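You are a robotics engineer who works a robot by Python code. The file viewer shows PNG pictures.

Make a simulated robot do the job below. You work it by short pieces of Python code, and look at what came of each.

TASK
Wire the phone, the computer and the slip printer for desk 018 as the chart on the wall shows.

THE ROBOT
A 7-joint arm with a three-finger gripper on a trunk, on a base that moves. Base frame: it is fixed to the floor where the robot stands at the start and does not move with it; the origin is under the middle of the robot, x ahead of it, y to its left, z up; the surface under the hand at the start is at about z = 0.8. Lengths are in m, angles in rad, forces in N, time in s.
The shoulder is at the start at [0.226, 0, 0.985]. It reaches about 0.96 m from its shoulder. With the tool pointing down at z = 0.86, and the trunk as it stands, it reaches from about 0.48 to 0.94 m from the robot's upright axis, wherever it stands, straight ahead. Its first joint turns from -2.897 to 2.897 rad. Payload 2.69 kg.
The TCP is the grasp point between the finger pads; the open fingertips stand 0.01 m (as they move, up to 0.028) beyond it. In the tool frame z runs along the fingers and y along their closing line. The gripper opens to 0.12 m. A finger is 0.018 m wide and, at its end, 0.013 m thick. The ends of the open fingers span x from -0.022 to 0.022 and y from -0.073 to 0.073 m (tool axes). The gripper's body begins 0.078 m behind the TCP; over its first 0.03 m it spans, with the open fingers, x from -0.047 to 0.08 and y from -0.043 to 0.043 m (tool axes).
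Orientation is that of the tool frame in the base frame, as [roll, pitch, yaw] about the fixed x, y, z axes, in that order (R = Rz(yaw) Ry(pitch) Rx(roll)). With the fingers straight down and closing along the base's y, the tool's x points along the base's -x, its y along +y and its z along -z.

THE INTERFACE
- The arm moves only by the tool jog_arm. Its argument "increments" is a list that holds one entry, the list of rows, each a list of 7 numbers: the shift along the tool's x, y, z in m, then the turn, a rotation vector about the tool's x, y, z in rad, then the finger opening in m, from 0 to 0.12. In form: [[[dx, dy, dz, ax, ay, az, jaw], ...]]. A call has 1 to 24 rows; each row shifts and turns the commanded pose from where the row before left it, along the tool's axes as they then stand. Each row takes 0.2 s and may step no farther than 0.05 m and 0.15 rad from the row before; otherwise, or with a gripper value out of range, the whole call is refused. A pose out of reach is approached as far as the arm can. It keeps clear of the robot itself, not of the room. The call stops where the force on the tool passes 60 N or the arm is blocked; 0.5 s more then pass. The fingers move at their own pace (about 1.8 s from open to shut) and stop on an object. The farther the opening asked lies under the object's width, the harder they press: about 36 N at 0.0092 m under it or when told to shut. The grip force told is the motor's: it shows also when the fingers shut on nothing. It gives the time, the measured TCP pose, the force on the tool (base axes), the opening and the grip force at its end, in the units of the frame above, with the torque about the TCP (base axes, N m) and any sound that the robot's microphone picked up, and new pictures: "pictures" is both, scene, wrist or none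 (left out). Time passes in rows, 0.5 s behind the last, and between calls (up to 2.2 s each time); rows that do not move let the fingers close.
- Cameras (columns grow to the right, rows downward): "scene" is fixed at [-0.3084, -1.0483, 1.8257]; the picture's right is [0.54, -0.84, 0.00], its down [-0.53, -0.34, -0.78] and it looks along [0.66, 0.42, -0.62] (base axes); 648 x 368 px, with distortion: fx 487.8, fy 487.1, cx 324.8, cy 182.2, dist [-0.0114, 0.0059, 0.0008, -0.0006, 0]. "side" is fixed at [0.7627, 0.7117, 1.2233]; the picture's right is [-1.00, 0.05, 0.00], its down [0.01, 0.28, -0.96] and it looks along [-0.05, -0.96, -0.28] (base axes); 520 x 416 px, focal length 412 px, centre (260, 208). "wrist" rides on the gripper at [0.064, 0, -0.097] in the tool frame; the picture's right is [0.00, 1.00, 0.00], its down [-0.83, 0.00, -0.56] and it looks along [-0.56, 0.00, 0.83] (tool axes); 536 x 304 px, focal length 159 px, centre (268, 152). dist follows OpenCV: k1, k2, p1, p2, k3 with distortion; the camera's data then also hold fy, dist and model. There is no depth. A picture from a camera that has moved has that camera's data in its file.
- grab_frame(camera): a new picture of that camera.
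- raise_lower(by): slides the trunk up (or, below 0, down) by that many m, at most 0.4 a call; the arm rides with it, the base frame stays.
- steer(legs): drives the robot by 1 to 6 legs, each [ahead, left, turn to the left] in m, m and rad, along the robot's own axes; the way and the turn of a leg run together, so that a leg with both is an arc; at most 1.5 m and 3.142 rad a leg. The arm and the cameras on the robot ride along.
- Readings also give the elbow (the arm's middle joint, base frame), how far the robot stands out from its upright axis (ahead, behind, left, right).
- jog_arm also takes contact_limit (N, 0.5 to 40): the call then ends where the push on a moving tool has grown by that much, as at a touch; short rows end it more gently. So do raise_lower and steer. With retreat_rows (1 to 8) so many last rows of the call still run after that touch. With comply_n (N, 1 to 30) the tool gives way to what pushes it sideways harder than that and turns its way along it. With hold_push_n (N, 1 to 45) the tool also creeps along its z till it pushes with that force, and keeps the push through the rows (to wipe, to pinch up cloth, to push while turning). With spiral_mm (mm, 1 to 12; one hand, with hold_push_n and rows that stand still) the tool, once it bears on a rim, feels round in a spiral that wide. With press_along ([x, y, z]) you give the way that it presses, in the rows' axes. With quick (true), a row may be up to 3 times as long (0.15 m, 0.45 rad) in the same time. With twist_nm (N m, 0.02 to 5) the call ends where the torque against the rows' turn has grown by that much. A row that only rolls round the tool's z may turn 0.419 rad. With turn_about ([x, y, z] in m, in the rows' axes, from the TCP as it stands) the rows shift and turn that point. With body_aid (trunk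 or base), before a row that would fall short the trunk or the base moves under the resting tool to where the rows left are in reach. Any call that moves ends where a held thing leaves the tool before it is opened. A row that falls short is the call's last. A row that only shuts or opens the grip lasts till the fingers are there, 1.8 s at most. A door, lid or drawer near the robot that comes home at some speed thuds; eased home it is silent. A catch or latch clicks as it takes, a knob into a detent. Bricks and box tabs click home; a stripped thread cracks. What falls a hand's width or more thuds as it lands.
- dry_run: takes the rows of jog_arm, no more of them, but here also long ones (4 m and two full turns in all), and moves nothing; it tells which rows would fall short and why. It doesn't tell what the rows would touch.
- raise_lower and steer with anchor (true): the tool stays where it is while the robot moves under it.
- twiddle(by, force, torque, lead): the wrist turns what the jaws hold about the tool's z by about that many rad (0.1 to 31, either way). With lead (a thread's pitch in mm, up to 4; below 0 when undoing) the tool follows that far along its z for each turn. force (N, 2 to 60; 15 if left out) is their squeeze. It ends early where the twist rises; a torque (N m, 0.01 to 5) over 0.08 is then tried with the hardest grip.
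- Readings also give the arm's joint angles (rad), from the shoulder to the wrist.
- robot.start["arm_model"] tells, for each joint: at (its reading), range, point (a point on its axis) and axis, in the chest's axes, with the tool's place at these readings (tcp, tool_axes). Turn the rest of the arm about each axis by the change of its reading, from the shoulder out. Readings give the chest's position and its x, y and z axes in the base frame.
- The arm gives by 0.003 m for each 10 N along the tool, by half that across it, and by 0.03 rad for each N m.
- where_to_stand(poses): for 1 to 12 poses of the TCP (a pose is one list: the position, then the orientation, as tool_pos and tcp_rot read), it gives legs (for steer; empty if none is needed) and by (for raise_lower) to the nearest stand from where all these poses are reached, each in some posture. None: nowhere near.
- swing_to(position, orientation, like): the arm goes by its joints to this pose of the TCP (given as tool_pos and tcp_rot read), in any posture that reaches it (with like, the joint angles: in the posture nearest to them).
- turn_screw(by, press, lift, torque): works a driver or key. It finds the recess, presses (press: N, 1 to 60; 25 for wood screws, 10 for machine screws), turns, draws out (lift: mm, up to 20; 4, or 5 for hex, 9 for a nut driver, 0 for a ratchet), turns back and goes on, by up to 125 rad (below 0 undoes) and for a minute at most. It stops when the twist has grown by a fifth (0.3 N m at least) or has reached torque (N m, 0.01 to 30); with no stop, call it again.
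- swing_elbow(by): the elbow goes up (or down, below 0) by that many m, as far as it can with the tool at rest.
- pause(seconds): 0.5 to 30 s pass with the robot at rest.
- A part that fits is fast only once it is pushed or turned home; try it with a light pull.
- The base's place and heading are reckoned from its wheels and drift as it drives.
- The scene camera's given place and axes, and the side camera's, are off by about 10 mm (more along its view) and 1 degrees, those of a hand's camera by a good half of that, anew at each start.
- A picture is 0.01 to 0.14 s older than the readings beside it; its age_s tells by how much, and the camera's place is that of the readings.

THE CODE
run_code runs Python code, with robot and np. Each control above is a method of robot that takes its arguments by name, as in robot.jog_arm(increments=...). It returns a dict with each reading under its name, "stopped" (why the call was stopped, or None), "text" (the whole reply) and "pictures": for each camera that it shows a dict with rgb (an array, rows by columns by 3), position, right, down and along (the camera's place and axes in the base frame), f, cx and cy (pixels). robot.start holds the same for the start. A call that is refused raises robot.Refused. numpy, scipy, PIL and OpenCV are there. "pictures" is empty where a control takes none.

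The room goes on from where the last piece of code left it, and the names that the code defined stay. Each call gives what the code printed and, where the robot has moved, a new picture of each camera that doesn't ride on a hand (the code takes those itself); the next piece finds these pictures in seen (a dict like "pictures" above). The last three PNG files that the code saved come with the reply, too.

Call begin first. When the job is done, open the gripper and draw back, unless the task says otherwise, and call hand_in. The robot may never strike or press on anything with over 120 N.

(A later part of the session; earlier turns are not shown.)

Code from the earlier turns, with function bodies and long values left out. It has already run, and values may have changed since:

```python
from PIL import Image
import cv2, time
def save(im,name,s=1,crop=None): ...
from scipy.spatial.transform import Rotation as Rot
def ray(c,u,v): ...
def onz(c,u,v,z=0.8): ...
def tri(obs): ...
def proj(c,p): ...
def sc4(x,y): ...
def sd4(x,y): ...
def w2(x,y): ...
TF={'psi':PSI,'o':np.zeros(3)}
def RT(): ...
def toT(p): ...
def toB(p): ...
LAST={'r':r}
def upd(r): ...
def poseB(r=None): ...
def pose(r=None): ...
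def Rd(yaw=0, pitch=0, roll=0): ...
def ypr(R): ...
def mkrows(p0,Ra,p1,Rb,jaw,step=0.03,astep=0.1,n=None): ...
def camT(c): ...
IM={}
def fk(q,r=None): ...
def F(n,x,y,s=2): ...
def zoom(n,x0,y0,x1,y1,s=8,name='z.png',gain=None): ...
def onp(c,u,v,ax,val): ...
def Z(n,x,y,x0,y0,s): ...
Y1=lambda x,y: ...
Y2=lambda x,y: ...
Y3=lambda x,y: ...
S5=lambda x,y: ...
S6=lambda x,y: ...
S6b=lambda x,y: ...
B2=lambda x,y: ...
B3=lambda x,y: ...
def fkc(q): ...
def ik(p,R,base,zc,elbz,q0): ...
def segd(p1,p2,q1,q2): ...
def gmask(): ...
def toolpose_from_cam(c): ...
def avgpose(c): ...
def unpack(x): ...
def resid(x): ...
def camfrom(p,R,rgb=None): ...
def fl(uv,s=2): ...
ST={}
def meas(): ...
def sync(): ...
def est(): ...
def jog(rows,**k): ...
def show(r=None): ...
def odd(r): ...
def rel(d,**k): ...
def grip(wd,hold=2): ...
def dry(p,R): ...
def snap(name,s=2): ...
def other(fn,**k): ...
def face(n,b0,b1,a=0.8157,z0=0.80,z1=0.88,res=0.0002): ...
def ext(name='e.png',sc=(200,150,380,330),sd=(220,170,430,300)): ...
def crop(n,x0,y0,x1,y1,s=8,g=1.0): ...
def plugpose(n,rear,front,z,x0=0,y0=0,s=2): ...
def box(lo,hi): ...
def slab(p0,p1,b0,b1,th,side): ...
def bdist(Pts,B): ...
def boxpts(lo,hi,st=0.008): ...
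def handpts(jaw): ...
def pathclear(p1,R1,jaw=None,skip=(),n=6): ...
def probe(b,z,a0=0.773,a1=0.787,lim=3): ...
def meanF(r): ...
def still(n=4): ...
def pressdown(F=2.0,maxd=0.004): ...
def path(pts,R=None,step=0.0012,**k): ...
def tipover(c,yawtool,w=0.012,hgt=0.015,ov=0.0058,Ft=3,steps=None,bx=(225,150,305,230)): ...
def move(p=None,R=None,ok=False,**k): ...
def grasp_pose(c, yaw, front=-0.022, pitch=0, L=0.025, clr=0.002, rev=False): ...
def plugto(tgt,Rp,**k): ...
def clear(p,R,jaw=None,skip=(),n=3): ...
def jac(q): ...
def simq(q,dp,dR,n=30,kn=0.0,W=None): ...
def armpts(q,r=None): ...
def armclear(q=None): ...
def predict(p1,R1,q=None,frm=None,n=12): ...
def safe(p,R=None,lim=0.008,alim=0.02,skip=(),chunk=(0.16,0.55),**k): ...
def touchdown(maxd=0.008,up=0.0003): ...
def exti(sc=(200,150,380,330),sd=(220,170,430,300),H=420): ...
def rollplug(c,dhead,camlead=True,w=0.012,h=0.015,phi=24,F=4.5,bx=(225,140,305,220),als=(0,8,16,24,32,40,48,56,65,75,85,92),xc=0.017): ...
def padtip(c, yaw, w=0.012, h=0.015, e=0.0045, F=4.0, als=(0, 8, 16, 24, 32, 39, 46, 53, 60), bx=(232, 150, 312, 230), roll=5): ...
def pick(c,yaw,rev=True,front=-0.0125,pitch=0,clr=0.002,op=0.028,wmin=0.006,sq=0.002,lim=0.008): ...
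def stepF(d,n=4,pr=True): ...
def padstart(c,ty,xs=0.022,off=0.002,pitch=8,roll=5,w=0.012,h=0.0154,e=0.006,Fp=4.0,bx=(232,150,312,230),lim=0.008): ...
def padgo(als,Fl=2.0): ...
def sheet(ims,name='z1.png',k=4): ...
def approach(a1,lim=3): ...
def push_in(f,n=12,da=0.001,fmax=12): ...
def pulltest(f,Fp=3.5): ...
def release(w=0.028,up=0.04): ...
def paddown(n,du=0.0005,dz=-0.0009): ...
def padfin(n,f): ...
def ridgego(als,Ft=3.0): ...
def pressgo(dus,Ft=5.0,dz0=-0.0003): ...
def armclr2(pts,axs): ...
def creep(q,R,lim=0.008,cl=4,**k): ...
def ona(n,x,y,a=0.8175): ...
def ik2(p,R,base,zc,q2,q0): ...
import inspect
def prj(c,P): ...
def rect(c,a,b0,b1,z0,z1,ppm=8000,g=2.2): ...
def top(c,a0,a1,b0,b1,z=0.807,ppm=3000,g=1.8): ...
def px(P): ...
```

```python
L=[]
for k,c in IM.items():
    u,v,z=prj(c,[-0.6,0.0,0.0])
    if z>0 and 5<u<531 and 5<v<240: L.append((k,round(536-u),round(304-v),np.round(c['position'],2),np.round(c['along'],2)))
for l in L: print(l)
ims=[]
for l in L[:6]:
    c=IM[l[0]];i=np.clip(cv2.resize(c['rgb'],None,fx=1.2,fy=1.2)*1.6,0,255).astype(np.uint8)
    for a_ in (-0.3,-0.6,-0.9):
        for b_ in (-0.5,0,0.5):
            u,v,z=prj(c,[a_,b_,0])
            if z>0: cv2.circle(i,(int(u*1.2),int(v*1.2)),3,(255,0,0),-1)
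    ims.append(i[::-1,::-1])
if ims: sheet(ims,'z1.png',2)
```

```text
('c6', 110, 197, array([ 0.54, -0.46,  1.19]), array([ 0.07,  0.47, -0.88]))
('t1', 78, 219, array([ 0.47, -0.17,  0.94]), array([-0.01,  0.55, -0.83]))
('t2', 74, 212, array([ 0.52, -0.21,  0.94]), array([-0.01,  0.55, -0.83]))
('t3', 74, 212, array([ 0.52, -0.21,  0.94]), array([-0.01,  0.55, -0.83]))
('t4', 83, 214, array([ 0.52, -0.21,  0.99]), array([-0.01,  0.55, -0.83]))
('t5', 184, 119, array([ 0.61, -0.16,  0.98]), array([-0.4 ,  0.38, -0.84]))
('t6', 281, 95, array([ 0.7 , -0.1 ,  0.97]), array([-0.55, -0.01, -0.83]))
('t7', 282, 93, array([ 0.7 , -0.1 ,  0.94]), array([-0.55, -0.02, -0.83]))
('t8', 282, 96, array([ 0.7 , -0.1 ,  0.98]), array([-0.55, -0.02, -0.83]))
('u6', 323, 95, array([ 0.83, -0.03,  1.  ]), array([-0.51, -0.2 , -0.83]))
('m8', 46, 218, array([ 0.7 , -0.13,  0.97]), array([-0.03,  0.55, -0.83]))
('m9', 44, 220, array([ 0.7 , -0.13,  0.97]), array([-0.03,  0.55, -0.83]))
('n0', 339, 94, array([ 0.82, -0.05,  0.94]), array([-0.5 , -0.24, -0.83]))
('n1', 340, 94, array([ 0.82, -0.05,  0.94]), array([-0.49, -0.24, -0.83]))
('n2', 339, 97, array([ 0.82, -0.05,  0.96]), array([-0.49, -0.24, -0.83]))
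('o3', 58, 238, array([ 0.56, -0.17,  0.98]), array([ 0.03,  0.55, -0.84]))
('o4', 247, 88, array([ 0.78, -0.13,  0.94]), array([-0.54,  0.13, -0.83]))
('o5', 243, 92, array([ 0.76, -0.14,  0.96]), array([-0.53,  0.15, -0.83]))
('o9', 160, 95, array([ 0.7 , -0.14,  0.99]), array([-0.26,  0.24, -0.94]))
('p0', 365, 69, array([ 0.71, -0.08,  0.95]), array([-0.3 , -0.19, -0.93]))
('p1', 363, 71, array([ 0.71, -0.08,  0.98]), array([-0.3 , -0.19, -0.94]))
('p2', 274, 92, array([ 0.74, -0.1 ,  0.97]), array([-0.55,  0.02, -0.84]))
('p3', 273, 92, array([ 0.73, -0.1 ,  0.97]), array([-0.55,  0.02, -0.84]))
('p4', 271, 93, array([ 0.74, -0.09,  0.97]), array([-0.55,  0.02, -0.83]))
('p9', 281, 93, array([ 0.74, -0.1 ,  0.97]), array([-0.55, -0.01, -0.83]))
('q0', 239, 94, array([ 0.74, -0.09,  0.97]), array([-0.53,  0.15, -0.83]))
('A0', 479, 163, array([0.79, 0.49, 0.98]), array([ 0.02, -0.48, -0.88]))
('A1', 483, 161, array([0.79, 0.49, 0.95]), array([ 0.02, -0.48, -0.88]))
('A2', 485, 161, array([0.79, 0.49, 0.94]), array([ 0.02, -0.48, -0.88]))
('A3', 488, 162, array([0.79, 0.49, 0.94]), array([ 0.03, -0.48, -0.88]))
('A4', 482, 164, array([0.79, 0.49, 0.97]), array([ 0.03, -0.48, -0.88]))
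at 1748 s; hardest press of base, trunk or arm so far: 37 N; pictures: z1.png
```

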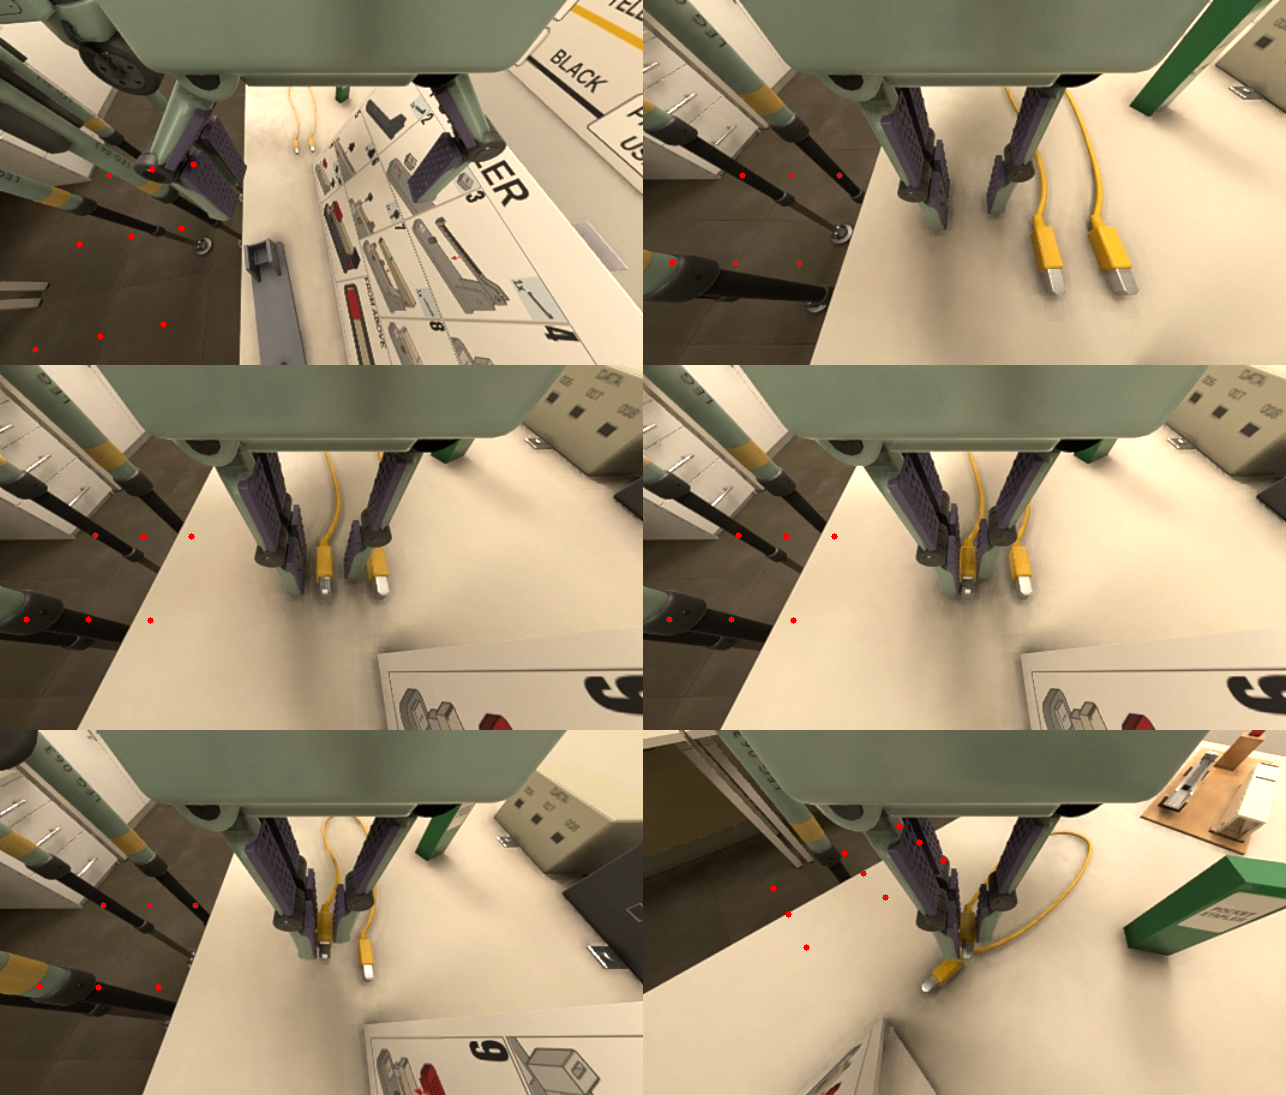

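```python
def basepose():
    x,y,h=LAST['r']['robot x, y, heading'];return np.r_[toT([x,y,0])[:2],np.degrees(h-TF['psi'])]
print(basepose())
other(robot.steer,legs=[[-0.29,-0.45,0.0]])
other(robot.pause,seconds=4)
print(basepose())
```

```text
[0.056  0.2787 1.0886]
t 1752.6 T [0.5166 0.0561 1.4895] ypr [ 0.1 69.9  0.1] F [-0.7  0.4  0. ] w 0.015 35.6 elb [0.14  0.092 1.246] q [-1.11  2.13  0.54  1.07  1.71  1.49  2.95] 
t 1757.2 T [0.5166 0.0561 1.4894] ypr [ 0.2 69.9  0.1] F [ 0.6  0.3 -0.6] w 0.015 35.9 elb [0.14  0.092 1.246] q [-1.11  2.13  0.55  1.07  1.71  1.49  2.95] 
   >> mean force: [-0.13, 0.07, -0.39]
[-0.2267 -0.1654  1.2605]
at 1757 s; hardest press of base, trunk or arm so far: 37 N; pictures: scene, side
```

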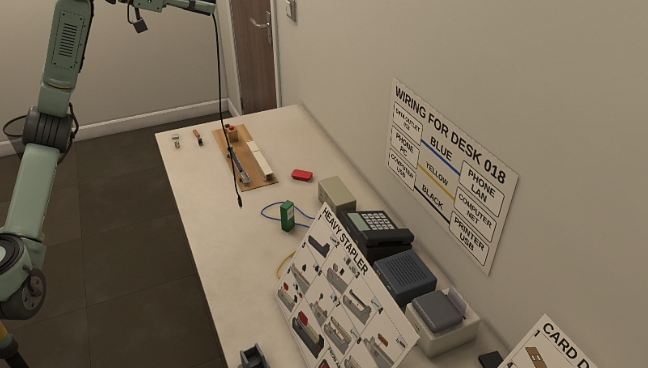

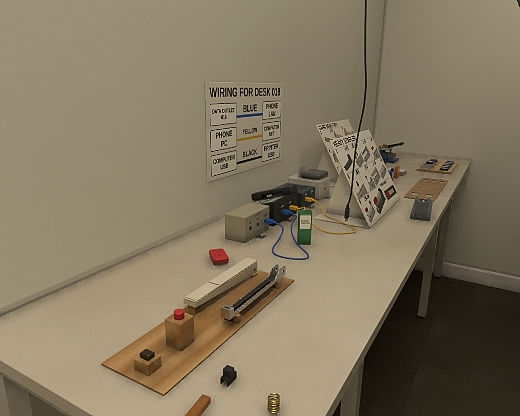

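```python
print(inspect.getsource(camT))
ims=[]
for i in range(4):
    a=robot.grab_frame(camera='scene')['pictures']['scene']['rgb'];b=robot.grab_frame(camera='side')['pictures']['side']['rgb']
    ims.append(np.vstack([cv2.resize(np.ascontiguousarray(a[175:225,215:265]),None,fx=6,fy=6,interpolation=cv2.INTER_CUBIC),cv2.resize(np.ascontiguousarray(b[190:240,322:372]),None,fx=6,fy=6,interpolation=cv2.INTER_CUBIC)]))
    robot.pause(seconds=0.5 if i<2 else 8)
sheet([np.clip(i*1.5,0,255).astype(np.uint8) for i in ims],'z1.png',4)
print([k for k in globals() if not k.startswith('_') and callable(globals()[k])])
```

```text
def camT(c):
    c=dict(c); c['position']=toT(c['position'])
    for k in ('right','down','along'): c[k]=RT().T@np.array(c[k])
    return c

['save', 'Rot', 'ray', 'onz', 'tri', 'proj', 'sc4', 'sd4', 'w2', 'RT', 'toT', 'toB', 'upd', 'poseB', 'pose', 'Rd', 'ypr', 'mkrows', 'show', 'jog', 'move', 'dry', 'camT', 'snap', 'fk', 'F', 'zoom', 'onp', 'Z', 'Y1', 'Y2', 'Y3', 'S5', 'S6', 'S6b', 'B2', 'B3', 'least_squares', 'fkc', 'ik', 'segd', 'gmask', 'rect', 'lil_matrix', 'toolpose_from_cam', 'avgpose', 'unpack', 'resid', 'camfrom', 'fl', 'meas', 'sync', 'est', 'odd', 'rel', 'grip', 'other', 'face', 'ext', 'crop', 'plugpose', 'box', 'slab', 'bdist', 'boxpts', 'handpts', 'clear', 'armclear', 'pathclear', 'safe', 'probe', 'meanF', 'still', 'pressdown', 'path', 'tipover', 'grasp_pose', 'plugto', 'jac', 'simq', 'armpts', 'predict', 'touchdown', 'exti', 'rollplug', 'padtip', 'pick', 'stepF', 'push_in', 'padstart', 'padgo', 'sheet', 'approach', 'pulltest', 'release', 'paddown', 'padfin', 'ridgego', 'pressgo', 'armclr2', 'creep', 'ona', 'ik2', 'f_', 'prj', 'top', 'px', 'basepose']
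at 1774 s; hardest press of base, trunk or arm so far: 37 N; pictures: scene, side, z1.png
```

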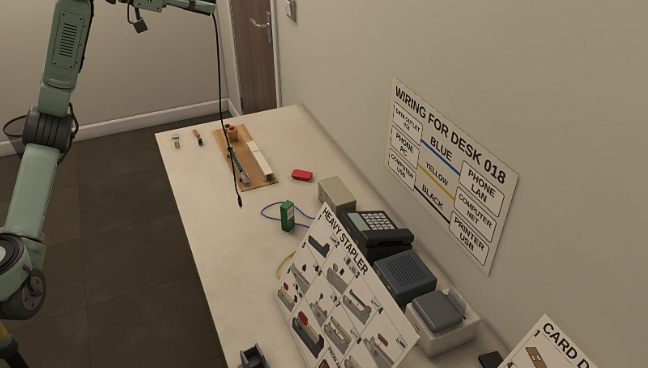

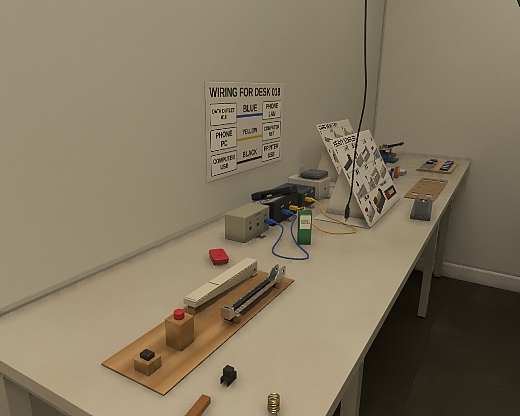

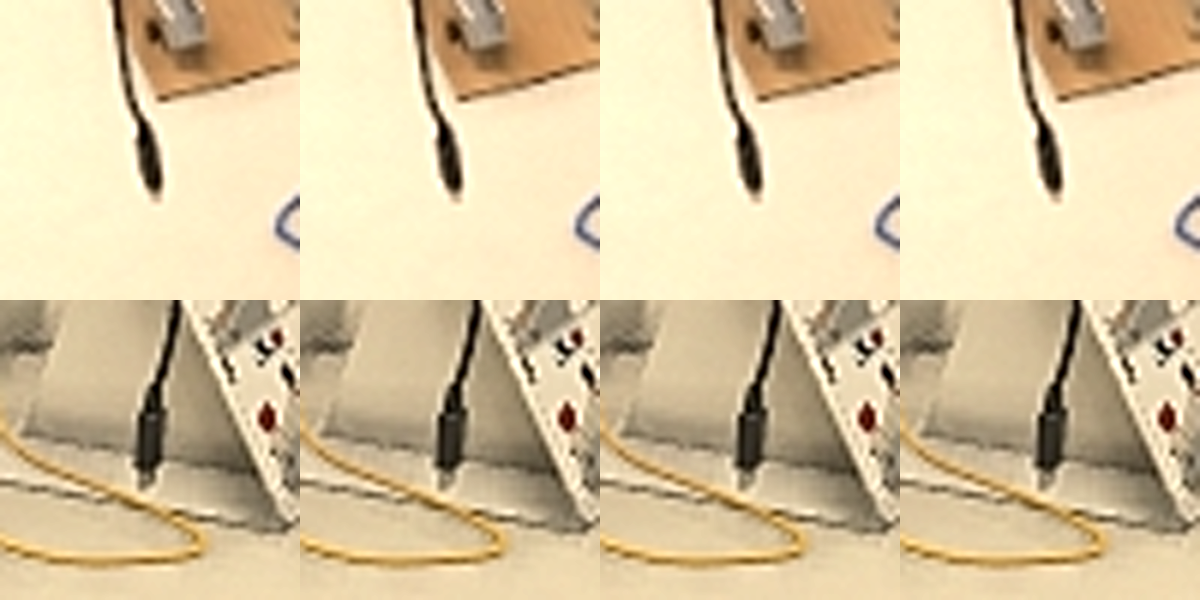

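```python
SC=camT(robot.grab_frame(camera='scene')['pictures']['scene']);SD=camT(robot.grab_frame(camera='side')['pictures']['side'])
def tri2(sc,sd):
    o1,d1=ray(SC,*sc);o2,d2=ray(SD,*sd);t=np.linalg.lstsq(np.c_[d1,-d2],o2-o1,rcond=None)[0]
    P1,P2=o1+t[0]*d1,o2+t[1]*d2;return (P1+P2)/2,np.linalg.norm(P1-P2)
print(tri2((215+157/6,175+200/6),(322+145/6,190+188/6)))
for nm,c in(('sc',SC),('sd',SD)): print(nm,proj(c,[0.52,0.056,0.91]))
```

```text
(array([0.5474, 0.0366, 0.8862]), np.float64(0.036040243552932484))
sc [234.2018 196.6904]
sd [361.2941 219.494 ]
at 1774 s; hardest press of base, trunk or arm so far: 37 N; pictures: none, as the robot has not moved
```

```python
r=dry([0.445,0.035,1.40],Rd(0,65))
if 'every row' in r['text']:
    safe([0.445,0.035,1.40],Rd(0,65),step=0.008,astep=0.04,hold=4)
    ext('z1.png',sc=(170,130,330,310),sd=(270,150,450,300))
```

```text
every row is in reach
t 1778.0 T [0.4449 0.0345 1.4009] ypr [ 0.  65.1 -0.1] F [ 0.1  0.1 -0.7] w 0.015 35.9 elb [0.099 0.152 1.182] q [-1.29  1.92  0.46  1.56  1.64  1.61  2.72] 
   >> mean force: [0.07, 0.16, -0.66]
    clr (0.448, 'fing', 'board') (0.369, 'upper', 'table', 0.0)
at 1779 s; hardest press of base, trunk or arm so far: 37 N; pictures: scene, side, z1.png
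```

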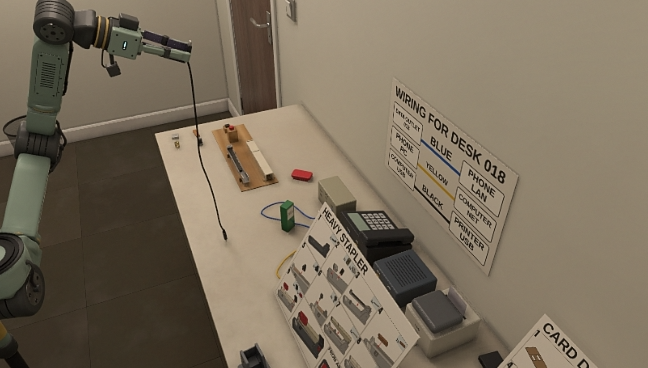

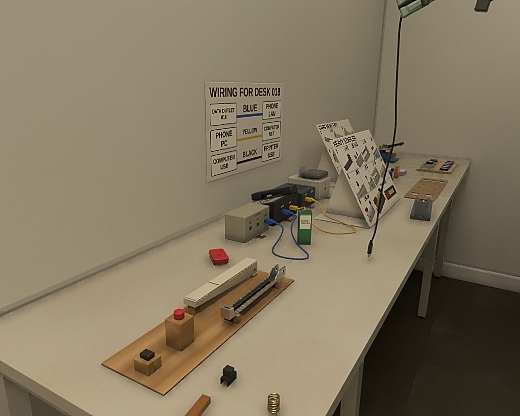

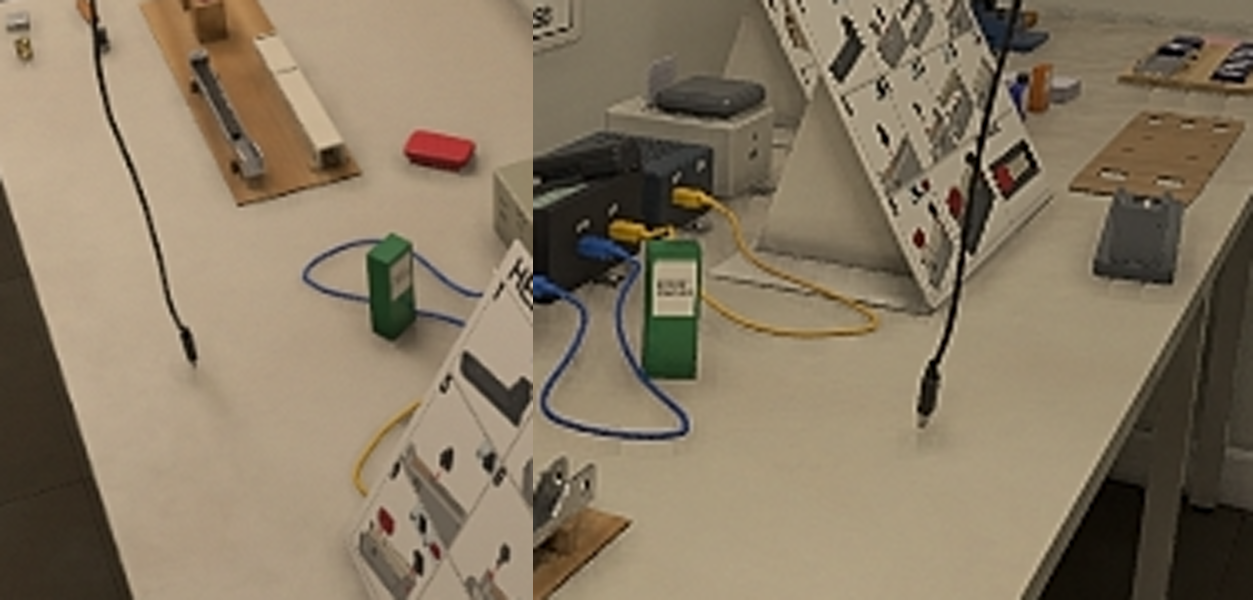

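```python
ims=[]
def e2():
    a=robot.grab_frame(camera='scene')['pictures']['scene']['rgb'];b=robot.grab_frame(camera='side')['pictures']['side']['rgb']
    return np.clip(np.vstack([cv2.resize(np.ascontiguousarray(a[200:270,200:270]),None,fx=5,fy=5,interpolation=cv2.INTER_CUBIC),cv2.resize(np.ascontiguousarray(b[210:280,325:395]),None,fx=5,fy=5,interpolation=cv2.INTER_CUBIC)])*1.4,0,255).astype(np.uint8)
for q,pt in (([0.46,0.027,1.388],65),([0.52,-0.005,1.375],63),([0.57,-0.035,1.35],60)):
    safe(q,Rd(0,pt),step=0.006,astep=0.04,hold=1);ims.append(e2())
sheet(ims,'z1.png',3)
```

```text
t 1782.0 T [0.4601 0.0277 1.3882] ypr [ 0.1 65.1 -0.2] F [ 0.8 -0.1 -0.3] w 0.015 36.0 elb [0.106 0.15  1.176] q [-1.28  1.91  0.49  1.59  1.66  1.59  2.69] 
    clr (0.428, 'fing', 'board') (0.369, 'upper', 'table', 0.0)
t 1785.6 T [ 0.5197 -0.0048  1.3751] ypr [ 0.1 62.9  0.2] F [0.7 0.2 0.5] w 0.015 36.2 elb [0.137 0.13  1.194] q [-1.16  1.96  0.62  1.52  1.71  1.53  2.67] 
    clr (0.374, 'fing', 'board') (0.369, 'upper', 'table', 0.0)
t 1789.2 T [ 0.5711 -0.0344  1.3491] ypr [ 0.1 59.9  0.4] F [-0.1 -0.3 -0.4] w 0.015 35.4 elb [0.177 0.107 1.194] q [-1.04  1.98  0.73  1.45  1.75  1.51  2.65] 
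    clr (0.32, 'fing', 'board') (0.36, 'upper', 'table', 0.52)
at 1789 s; hardest press of base, trunk or arm so far: 37 N; pictures: scene, side, z1.png
```

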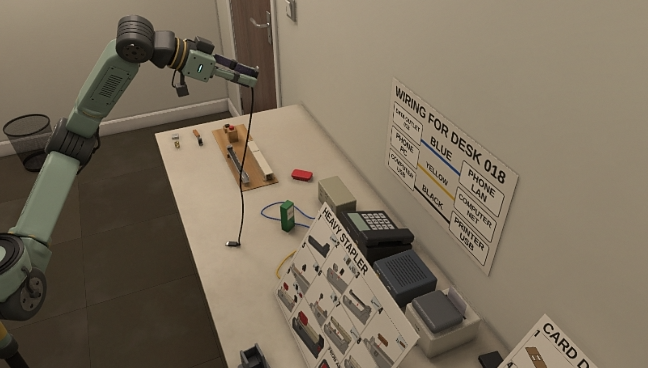

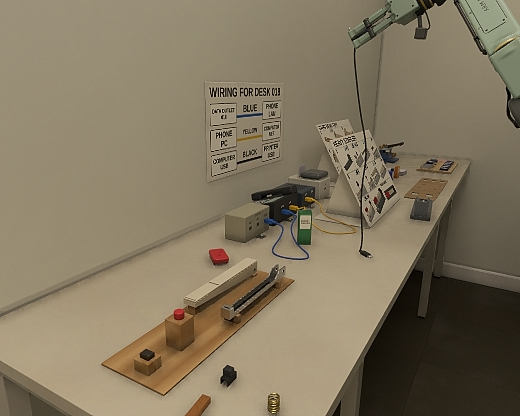

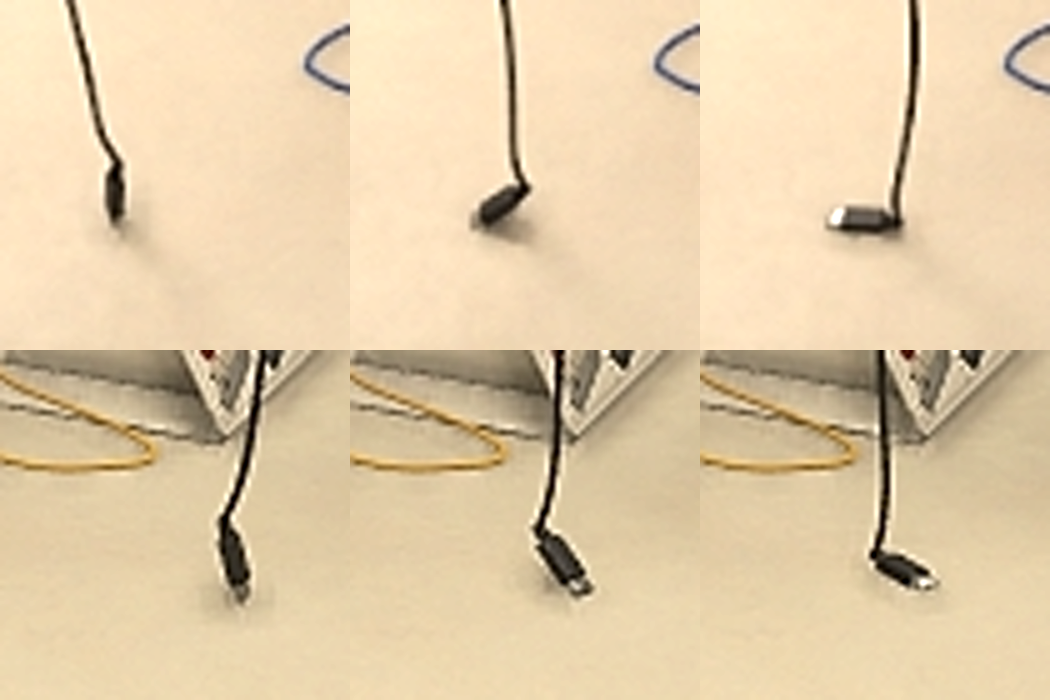

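```python
safe([0.62,-0.065,1.30],Rd(0,48),step=0.008,astep=0.04,hold=1)
other(robot.steer,legs=[[0.15,0.08,0.0]],anchor=True);print(basepose())
safe([0.74,-0.10,1.23],Rd(0,30),step=0.008,astep=0.04,hold=1)
ext('z1.png',sc=(170,80,380,310),sd=(230,60,450,300))
```

```text
t 1791.6 T [ 0.6197 -0.0657  1.2992] ypr [-0.  47.9 -0. ] F [ 0.5 -0.9 -0.2] w 0.015 35.7 elb [0.221 0.061 1.209] q [-0.87  2.03  0.9   1.24  1.71  1.58  2.68] 
    clr (0.247, 'fing', 'board') (0.349, 'upper', 'table', 0.55)
t 1796.0 T [ 0.6192 -0.0659  1.2995] ypr [ 0. 48.  0.] F [ 0.2 -0.2  0.3] w 0.015 35.8 elb [0.321 0.174 1.217] q [-1.02  2.04  0.68  1.73  1.57  1.76  2.29] 
[-0.0783 -0.0858  1.0886]
t 1800.0 T [ 0.7399 -0.1006  1.2316] ypr [-0. 30. -0.] F [ 0.3 -0.1 -1.2] w 0.015 36.2 elb [0.405 0.092 1.221] q [-0.67  2.08  1.05  1.25  1.55  1.78  2.47] 
    clr (0.162, 'fing', 'board') (0.249, 'upper', 'table', 0.0)
at 1800 s; hardest press of base, trunk or arm so far: 37 N; pictures: scene, side, z1.png
```

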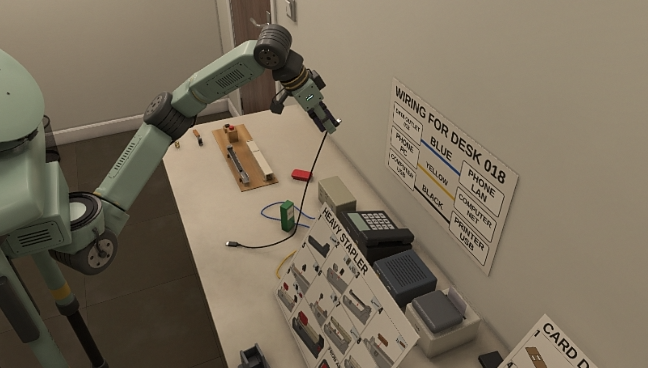

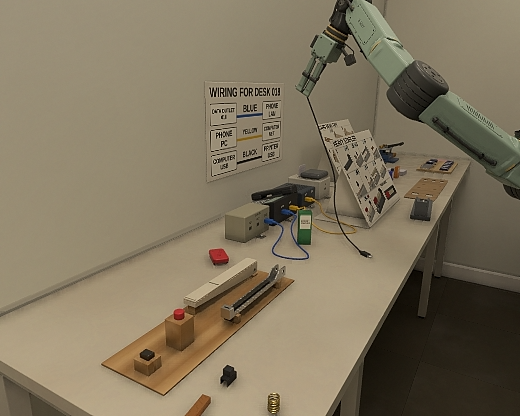

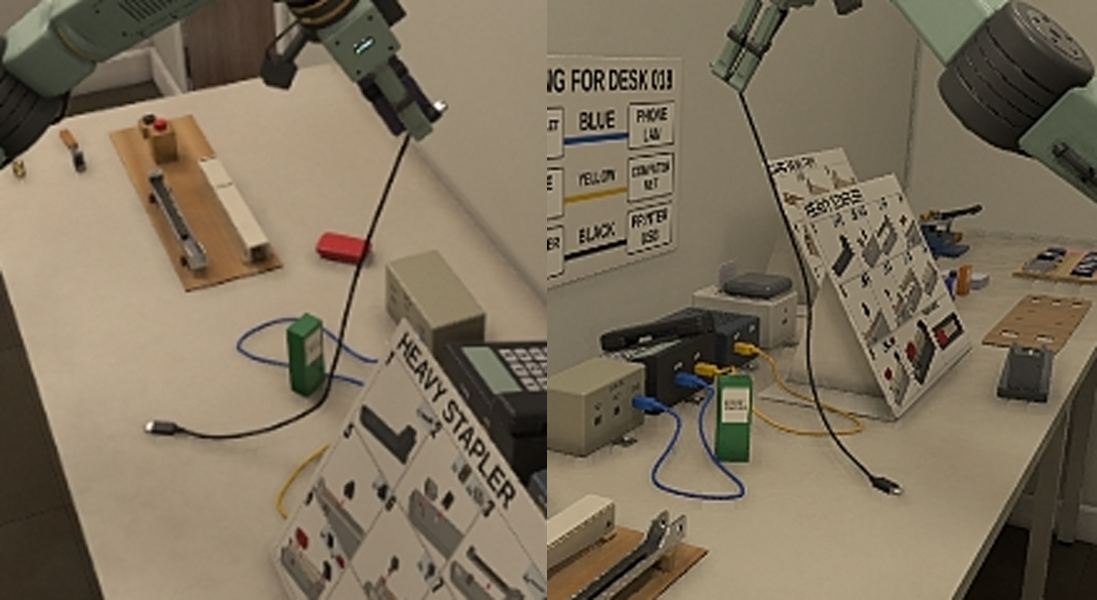

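```python
other(robot.steer,legs=[[0.10,0.0,0.0]],anchor=True);print(basepose())
safe([0.80,-0.125,1.14],Rd(0,12),step=0.008,astep=0.04,hold=1)
other(robot.steer,legs=[[0.095,0.0,0.0]],anchor=True);print(basepose())
safe([0.815,-0.15,1.04],Rd(0,-8),step=0.008,astep=0.04,hold=1)
snap('A6')
ext('z1.png',sc=(170,80,420,310),sd=(230,60,450,300))
```

```text
t 1803.1 T [ 0.7416 -0.0991  1.2306] ypr [ 0.1 30.1 -0. ] F [ 0.8  0.4 -0.5] w 0.015 36.2 elb [0.463 0.143 1.219] q [-0.86  2.06  0.87  1.6   1.44  1.87  2.26] 
[ 0.0213 -0.0812  1.3751]
t 1806.4 T [ 0.798  -0.1259  1.1398] ypr [-0.1 12.4  0.2] F [-0.5 -0.7 -0.2] w 0.015 35.9 elb [0.528 0.093 1.19 ] q [-0.63  1.99  1.13  1.35  1.39  1.92  2.34] 
    clr (0.112, 'fing', 'board') (0.187, 'upper', 'table', 0.0)
t 1809.0 T [ 0.7945 -0.1279  1.14  ] ypr [-0.2 12.   0.2] F [-1.2  0.5  0.3] w 0.015 35.6 elb [0.584 0.141 1.19 ] q [-0.79  1.98  0.99  1.68  1.25  1.95  2.11] 
[ 0.1108 -0.0802  1.3751]
t 1812.4 T [ 0.8161 -0.1497  1.0409] ypr [-0.1 -8.1  0.1] F [-0.  -0.5  0. ] w 0.015 35.3 elb [0.616 0.106 1.168] q [-0.67  1.94  1.31  1.52  1.08  1.92  2.17] 
    clr (0.086, 'cam', 'board') (0.107, 'fore', 'wall', 0.0)
at 1812 s; hardest press of base, trunk or arm so far: 37 N; pictures: scene, side, A6.png, z1.png
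```

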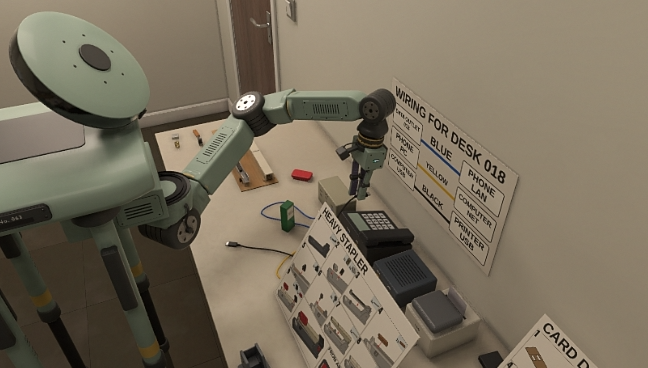

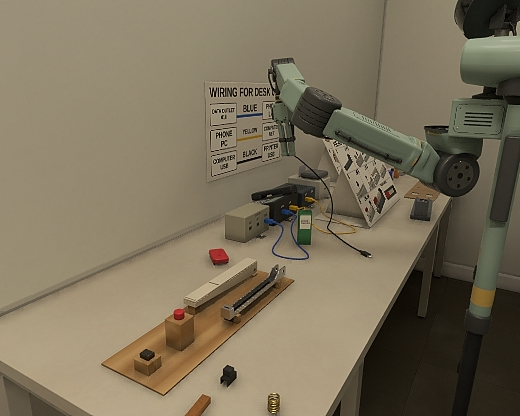

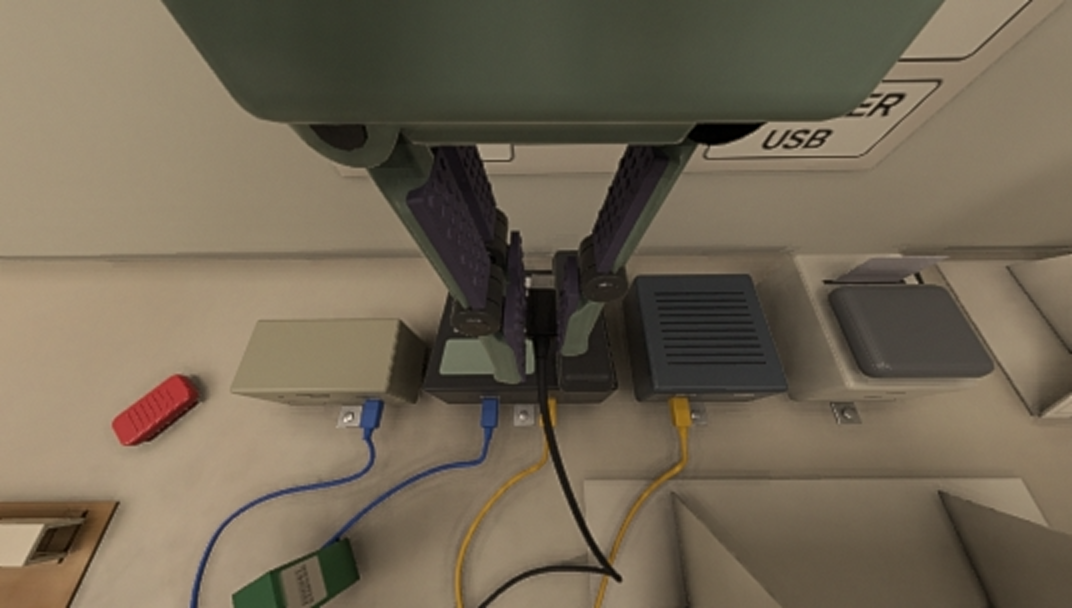

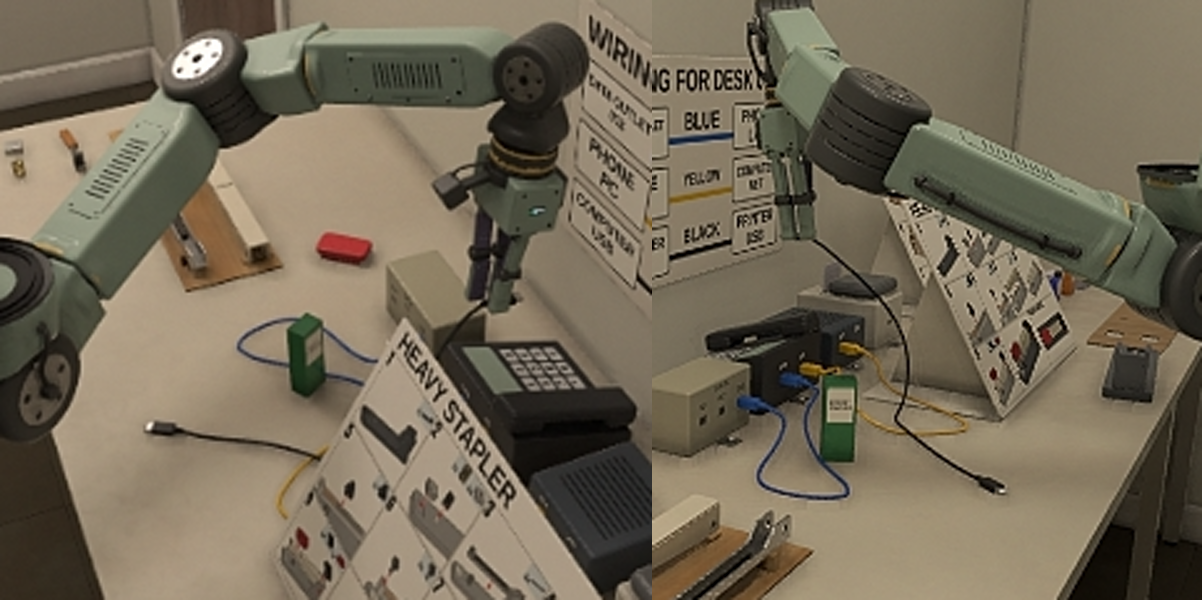

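```python
def rectT(n,a0,a1,b0,b1,z,ppm=2000,g=1.6): return top(IM[n],a0,a1,b0,b1,z=z,ppm=ppm,g=g)
def grid(im,a1,b1,ppm,as_,bs):
    im=im.copy()
    for a in as_: cv2.line(im,(0,int((a1-a)*ppm)),(im.shape[1],int((a1-a)*ppm)),(255,0,0),1)
    for b in bs: cv2.line(im,(int((b1-b)*ppm),0),(int((b1-b)*ppm),im.shape[0]),(255,0,0),1)
    return im
print(IM['r9']['position'],IM['q8']['position'],IM['r2']['position'])
ims=[grid(rectT(n,0.72,0.86,-0.55,0.05,0.802),0.86,0.05,2000,[0.8,0.75],[0,-0.1,-0.2,-0.3,-0.4,-0.5]) for n in('A6','r2','r9')]
Image.fromarray(np.vstack(ims)).save('z1.png')
```

```text
[ 0.6108 -0.0281  1.1273] [ 0.6704 -0.0783  1.0376] [ 0.736  -0.2246  1.0284]
at 1812 s; hardest press of base, trunk or arm so far: 37 N; pictures: z1.png
```

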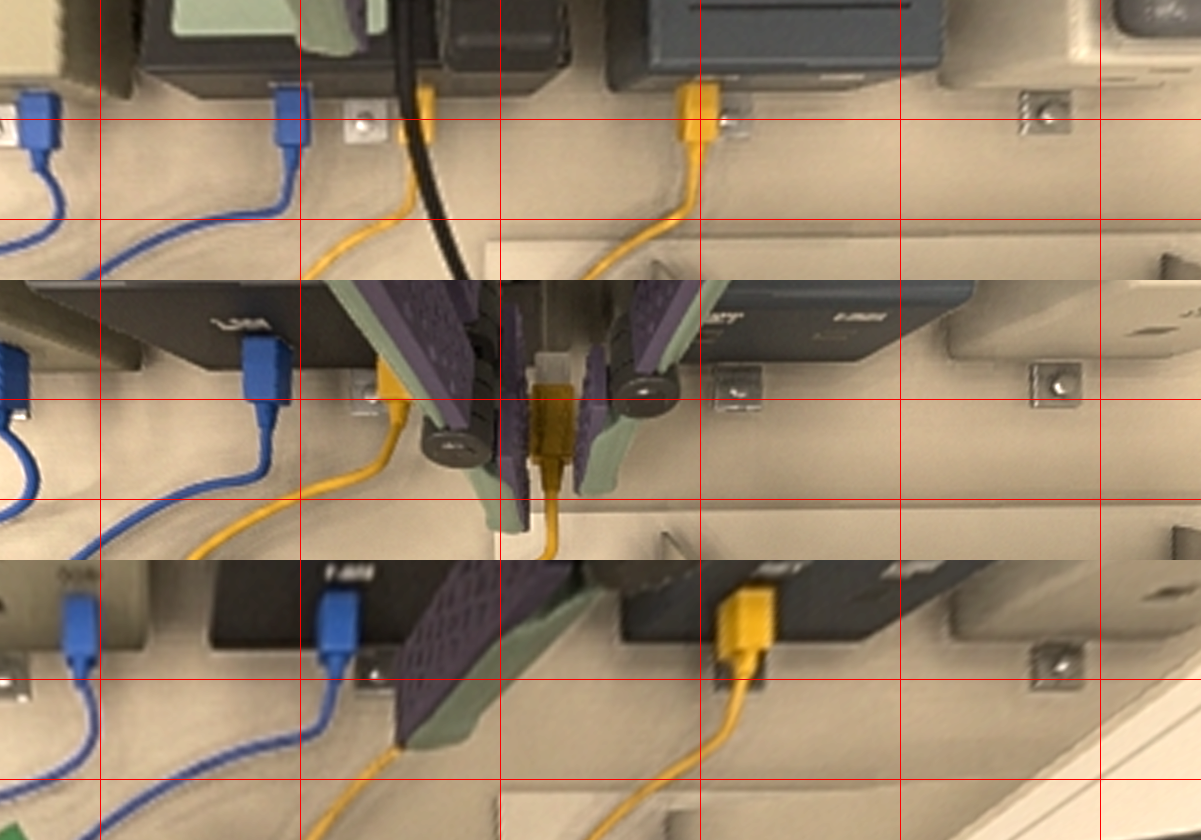

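```python
TF['o']=TF['o']-RT()@np.array([0.0045,-0.004,0]);sync();ST['pm'],ST['Rm']=est();print(est()[0],basepose())
_hp=handpts
HELD={'on':True}
def handpts(jaw):
    d=_hp(jaw)
    if HELD['on']: d['plug']=boxpts((-0.037,-0.008,0.019),(0.0,0.008,0.029))
    return d
def chk(ways):
    frm=est();q=LAST['r']['joint angles']
    for p_,R_ in ways:
        p_=np.array(p_,float);qs=predict(p_,R_,q=q,frm=frm,n=8)
        rv=Rot.from_matrix(frm[1].T@R_).as_rotvec()
        c=min(clear(frm[0]+(p_-frm[0])*s,frm[1]@Rot.from_rotvec(rv*s).as_matrix())[0] for s in np.linspace(0,1,9))
        print(p_,ypr(R_).round(),c,min(armclear(x)[0] for x in qs),np.round(qs[-1],2));q=qs[-1];frm=(p_,R_)
ways=[([0.815,-0.19,0.995],Rd(0,-14)),([0.815,-0.343,0.995],Rd(0,-14)),([0.80,-0.343,0.945],Rd(0,-16)),([0.778,-0.343,0.915],Rd(0,-16)),([0.774,-0.343,0.875],Rd(0,-10)),([0.777,-0.343,0.865],Rd(0,-5))]
chk(ways)
```

```text
[ 0.8206 -0.1537  1.0409] [ 0.1155 -0.084   1.3751]
[ 0.815 -0.19   0.995] [ -0. -14.   0.] (0.033, 'plug', 'handset') (0.084, 'fore', 'wall', 0.0) [-0.58  1.88  1.39  1.51  1.06  1.89  2.11]
[ 0.815 -0.343  0.995] [ -0. -14.   0.] (0.033, 'plug', 'handset') (0.084, 'fore', 'wall', 0.0) [-0.19  1.89  1.47  1.28  1.06  1.86  1.98]
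[ 0.8   -0.343  0.945] [ -0. -16.   0.] (0.028, 'cam', 'board') (0.068, 'fore', 'board', 0.66) [-0.23  1.82  1.5   1.38  1.07  1.79  1.94]
[ 0.778 -0.343  0.915] [ -0. -16.   0.] (0.011, 'plug', 'comp') (0.055, 'fore', 'board', 0.59) [-0.26  1.79  1.52  1.5   1.09  1.73  1.88]
[ 0.774 -0.343  0.875] [ -0. -10.   0.] (0.008, 'plug', 'comp') (0.034, 'fore', 'board', 0.48) [-0.3   1.77  1.56  1.63  1.2   1.61  1.82]
[ 0.777 -0.343  0.865] [-0. -5.  0.] (0.003, 'plug', 'comp') (0.026, 'fore', 'board', 0.45) [-0.32  1.78  1.58  1.7   1.28  1.55  1.78]
at 1812 s; hardest press of base, trunk or arm so far: 37 N; pictures: none, as the robot has not moved
```

```python
creep(*ways[0],quiet=True)
creep([0.815,-0.27,0.995],Rd(0,-14),quiet=True)
creep(*ways[1])
snap('A7')
ext('z1.png',sc=(170,80,460,340),sd=(230,100,450,300))
```

```text
t 1822.5 T [ 0.8146 -0.3428  0.9946] ypr [  0.1 -14.1   0.1] F [0.2 0.6 0.2] w 0.015 35.8 elb [ 0.686 -0.042  1.146] q [-0.19  1.88  1.46  1.28  1.07  1.87  1.98] 
    clr (0.053, 'fing', 'handset') (0.084, 'fore', 'wall', 0.0)
at 1822 s; hardest press of base, trunk or arm so far: 37 N; pictures: scene, side, A7.png, z1.png
```

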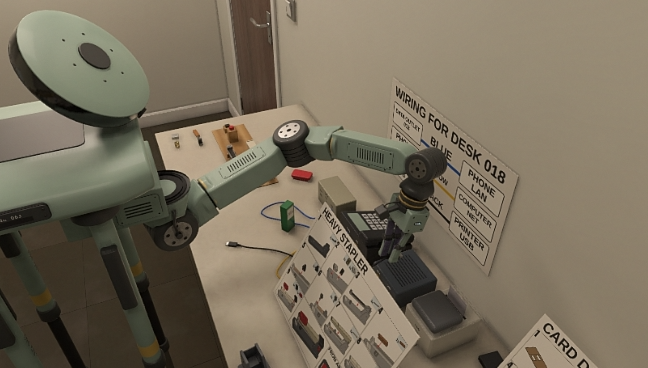

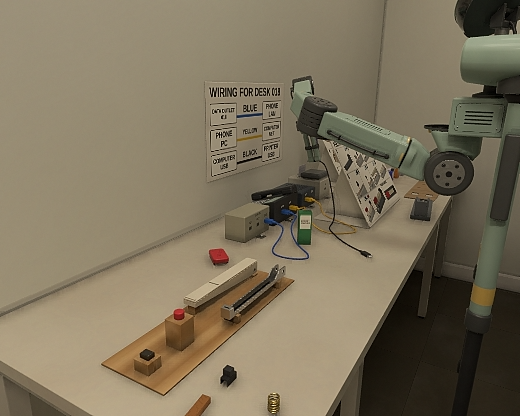

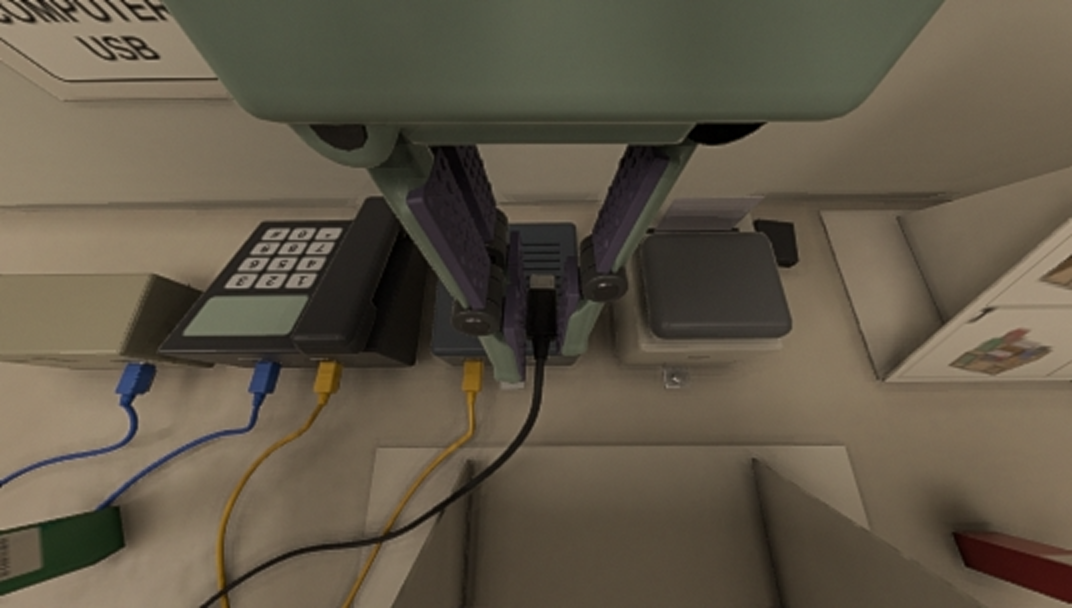

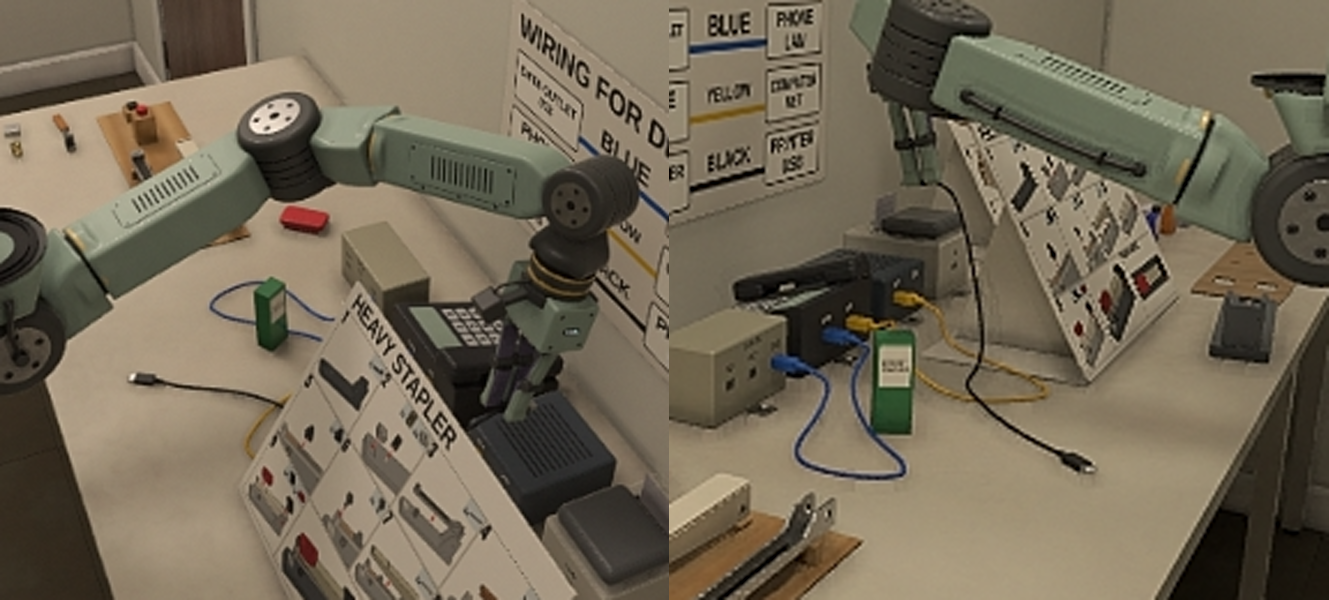

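```python
creep(*ways[2])
other(robot.swing_elbow,by=0.05);print(armclear())
creep(*ways[3])
creep([0.772,-0.343,0.875],Rd(0,-10))
snap('A8')
```

```text
t 1825.0 T [ 0.7999 -0.3426  0.9448] ypr [ -0.  -15.8  -0.3] F [ 0.4 -0.4 -0.2] w 0.015 36.1 elb [ 0.691 -0.028  1.122] q [-0.23  1.81  1.48  1.39  1.09  1.8   1.93] 
    clr (0.028, 'cam', 'board') (0.068, 'fore', 'board', 0.66)
t 1825.9 T [ 0.7997 -0.3429  0.9452] ypr [ -0.  -15.7  -0.2] F [0.3 0.1 0.2] w 0.015 35.7 elb [ 0.672 -0.033  1.169] q [-0.22  1.99  1.69  1.38  0.89  1.66  2.03] 
[(0.089, 'fore', 'board', 0.62), (0.091, 'fore', 'wall', 0.0)]
t 1828.0 T [ 0.7798 -0.344   0.9159] ypr [ -0.1 -16.2  -0. ] F [ 0.4 -0.2 -0.3] w 0.015 35.8 elb [ 0.681 -0.021  1.151] q [-0.26  1.92  1.66  1.5   0.95  1.62  1.95] 
    clr (0.011, 'plug', 'comp') (0.071, 'fore', 'board', 0.59)
t 1830.3 T [ 0.7709 -0.3432  0.8748] ypr [ -0.1 -10.3  -0. ] F [-0.2 -0.7 -0.3] w 0.015 35.8 elb [ 0.681 -0.007  1.144] q [-0.29  1.91  1.7   1.64  1.06  1.48  1.88] 
    clr (0.008, 'plug', 'comp') (0.047, 'fore', 'board', 0.48)
at 1830 s; hardest press of base, trunk or arm so far: 37 N; pictures: scene, side, A8.png
```

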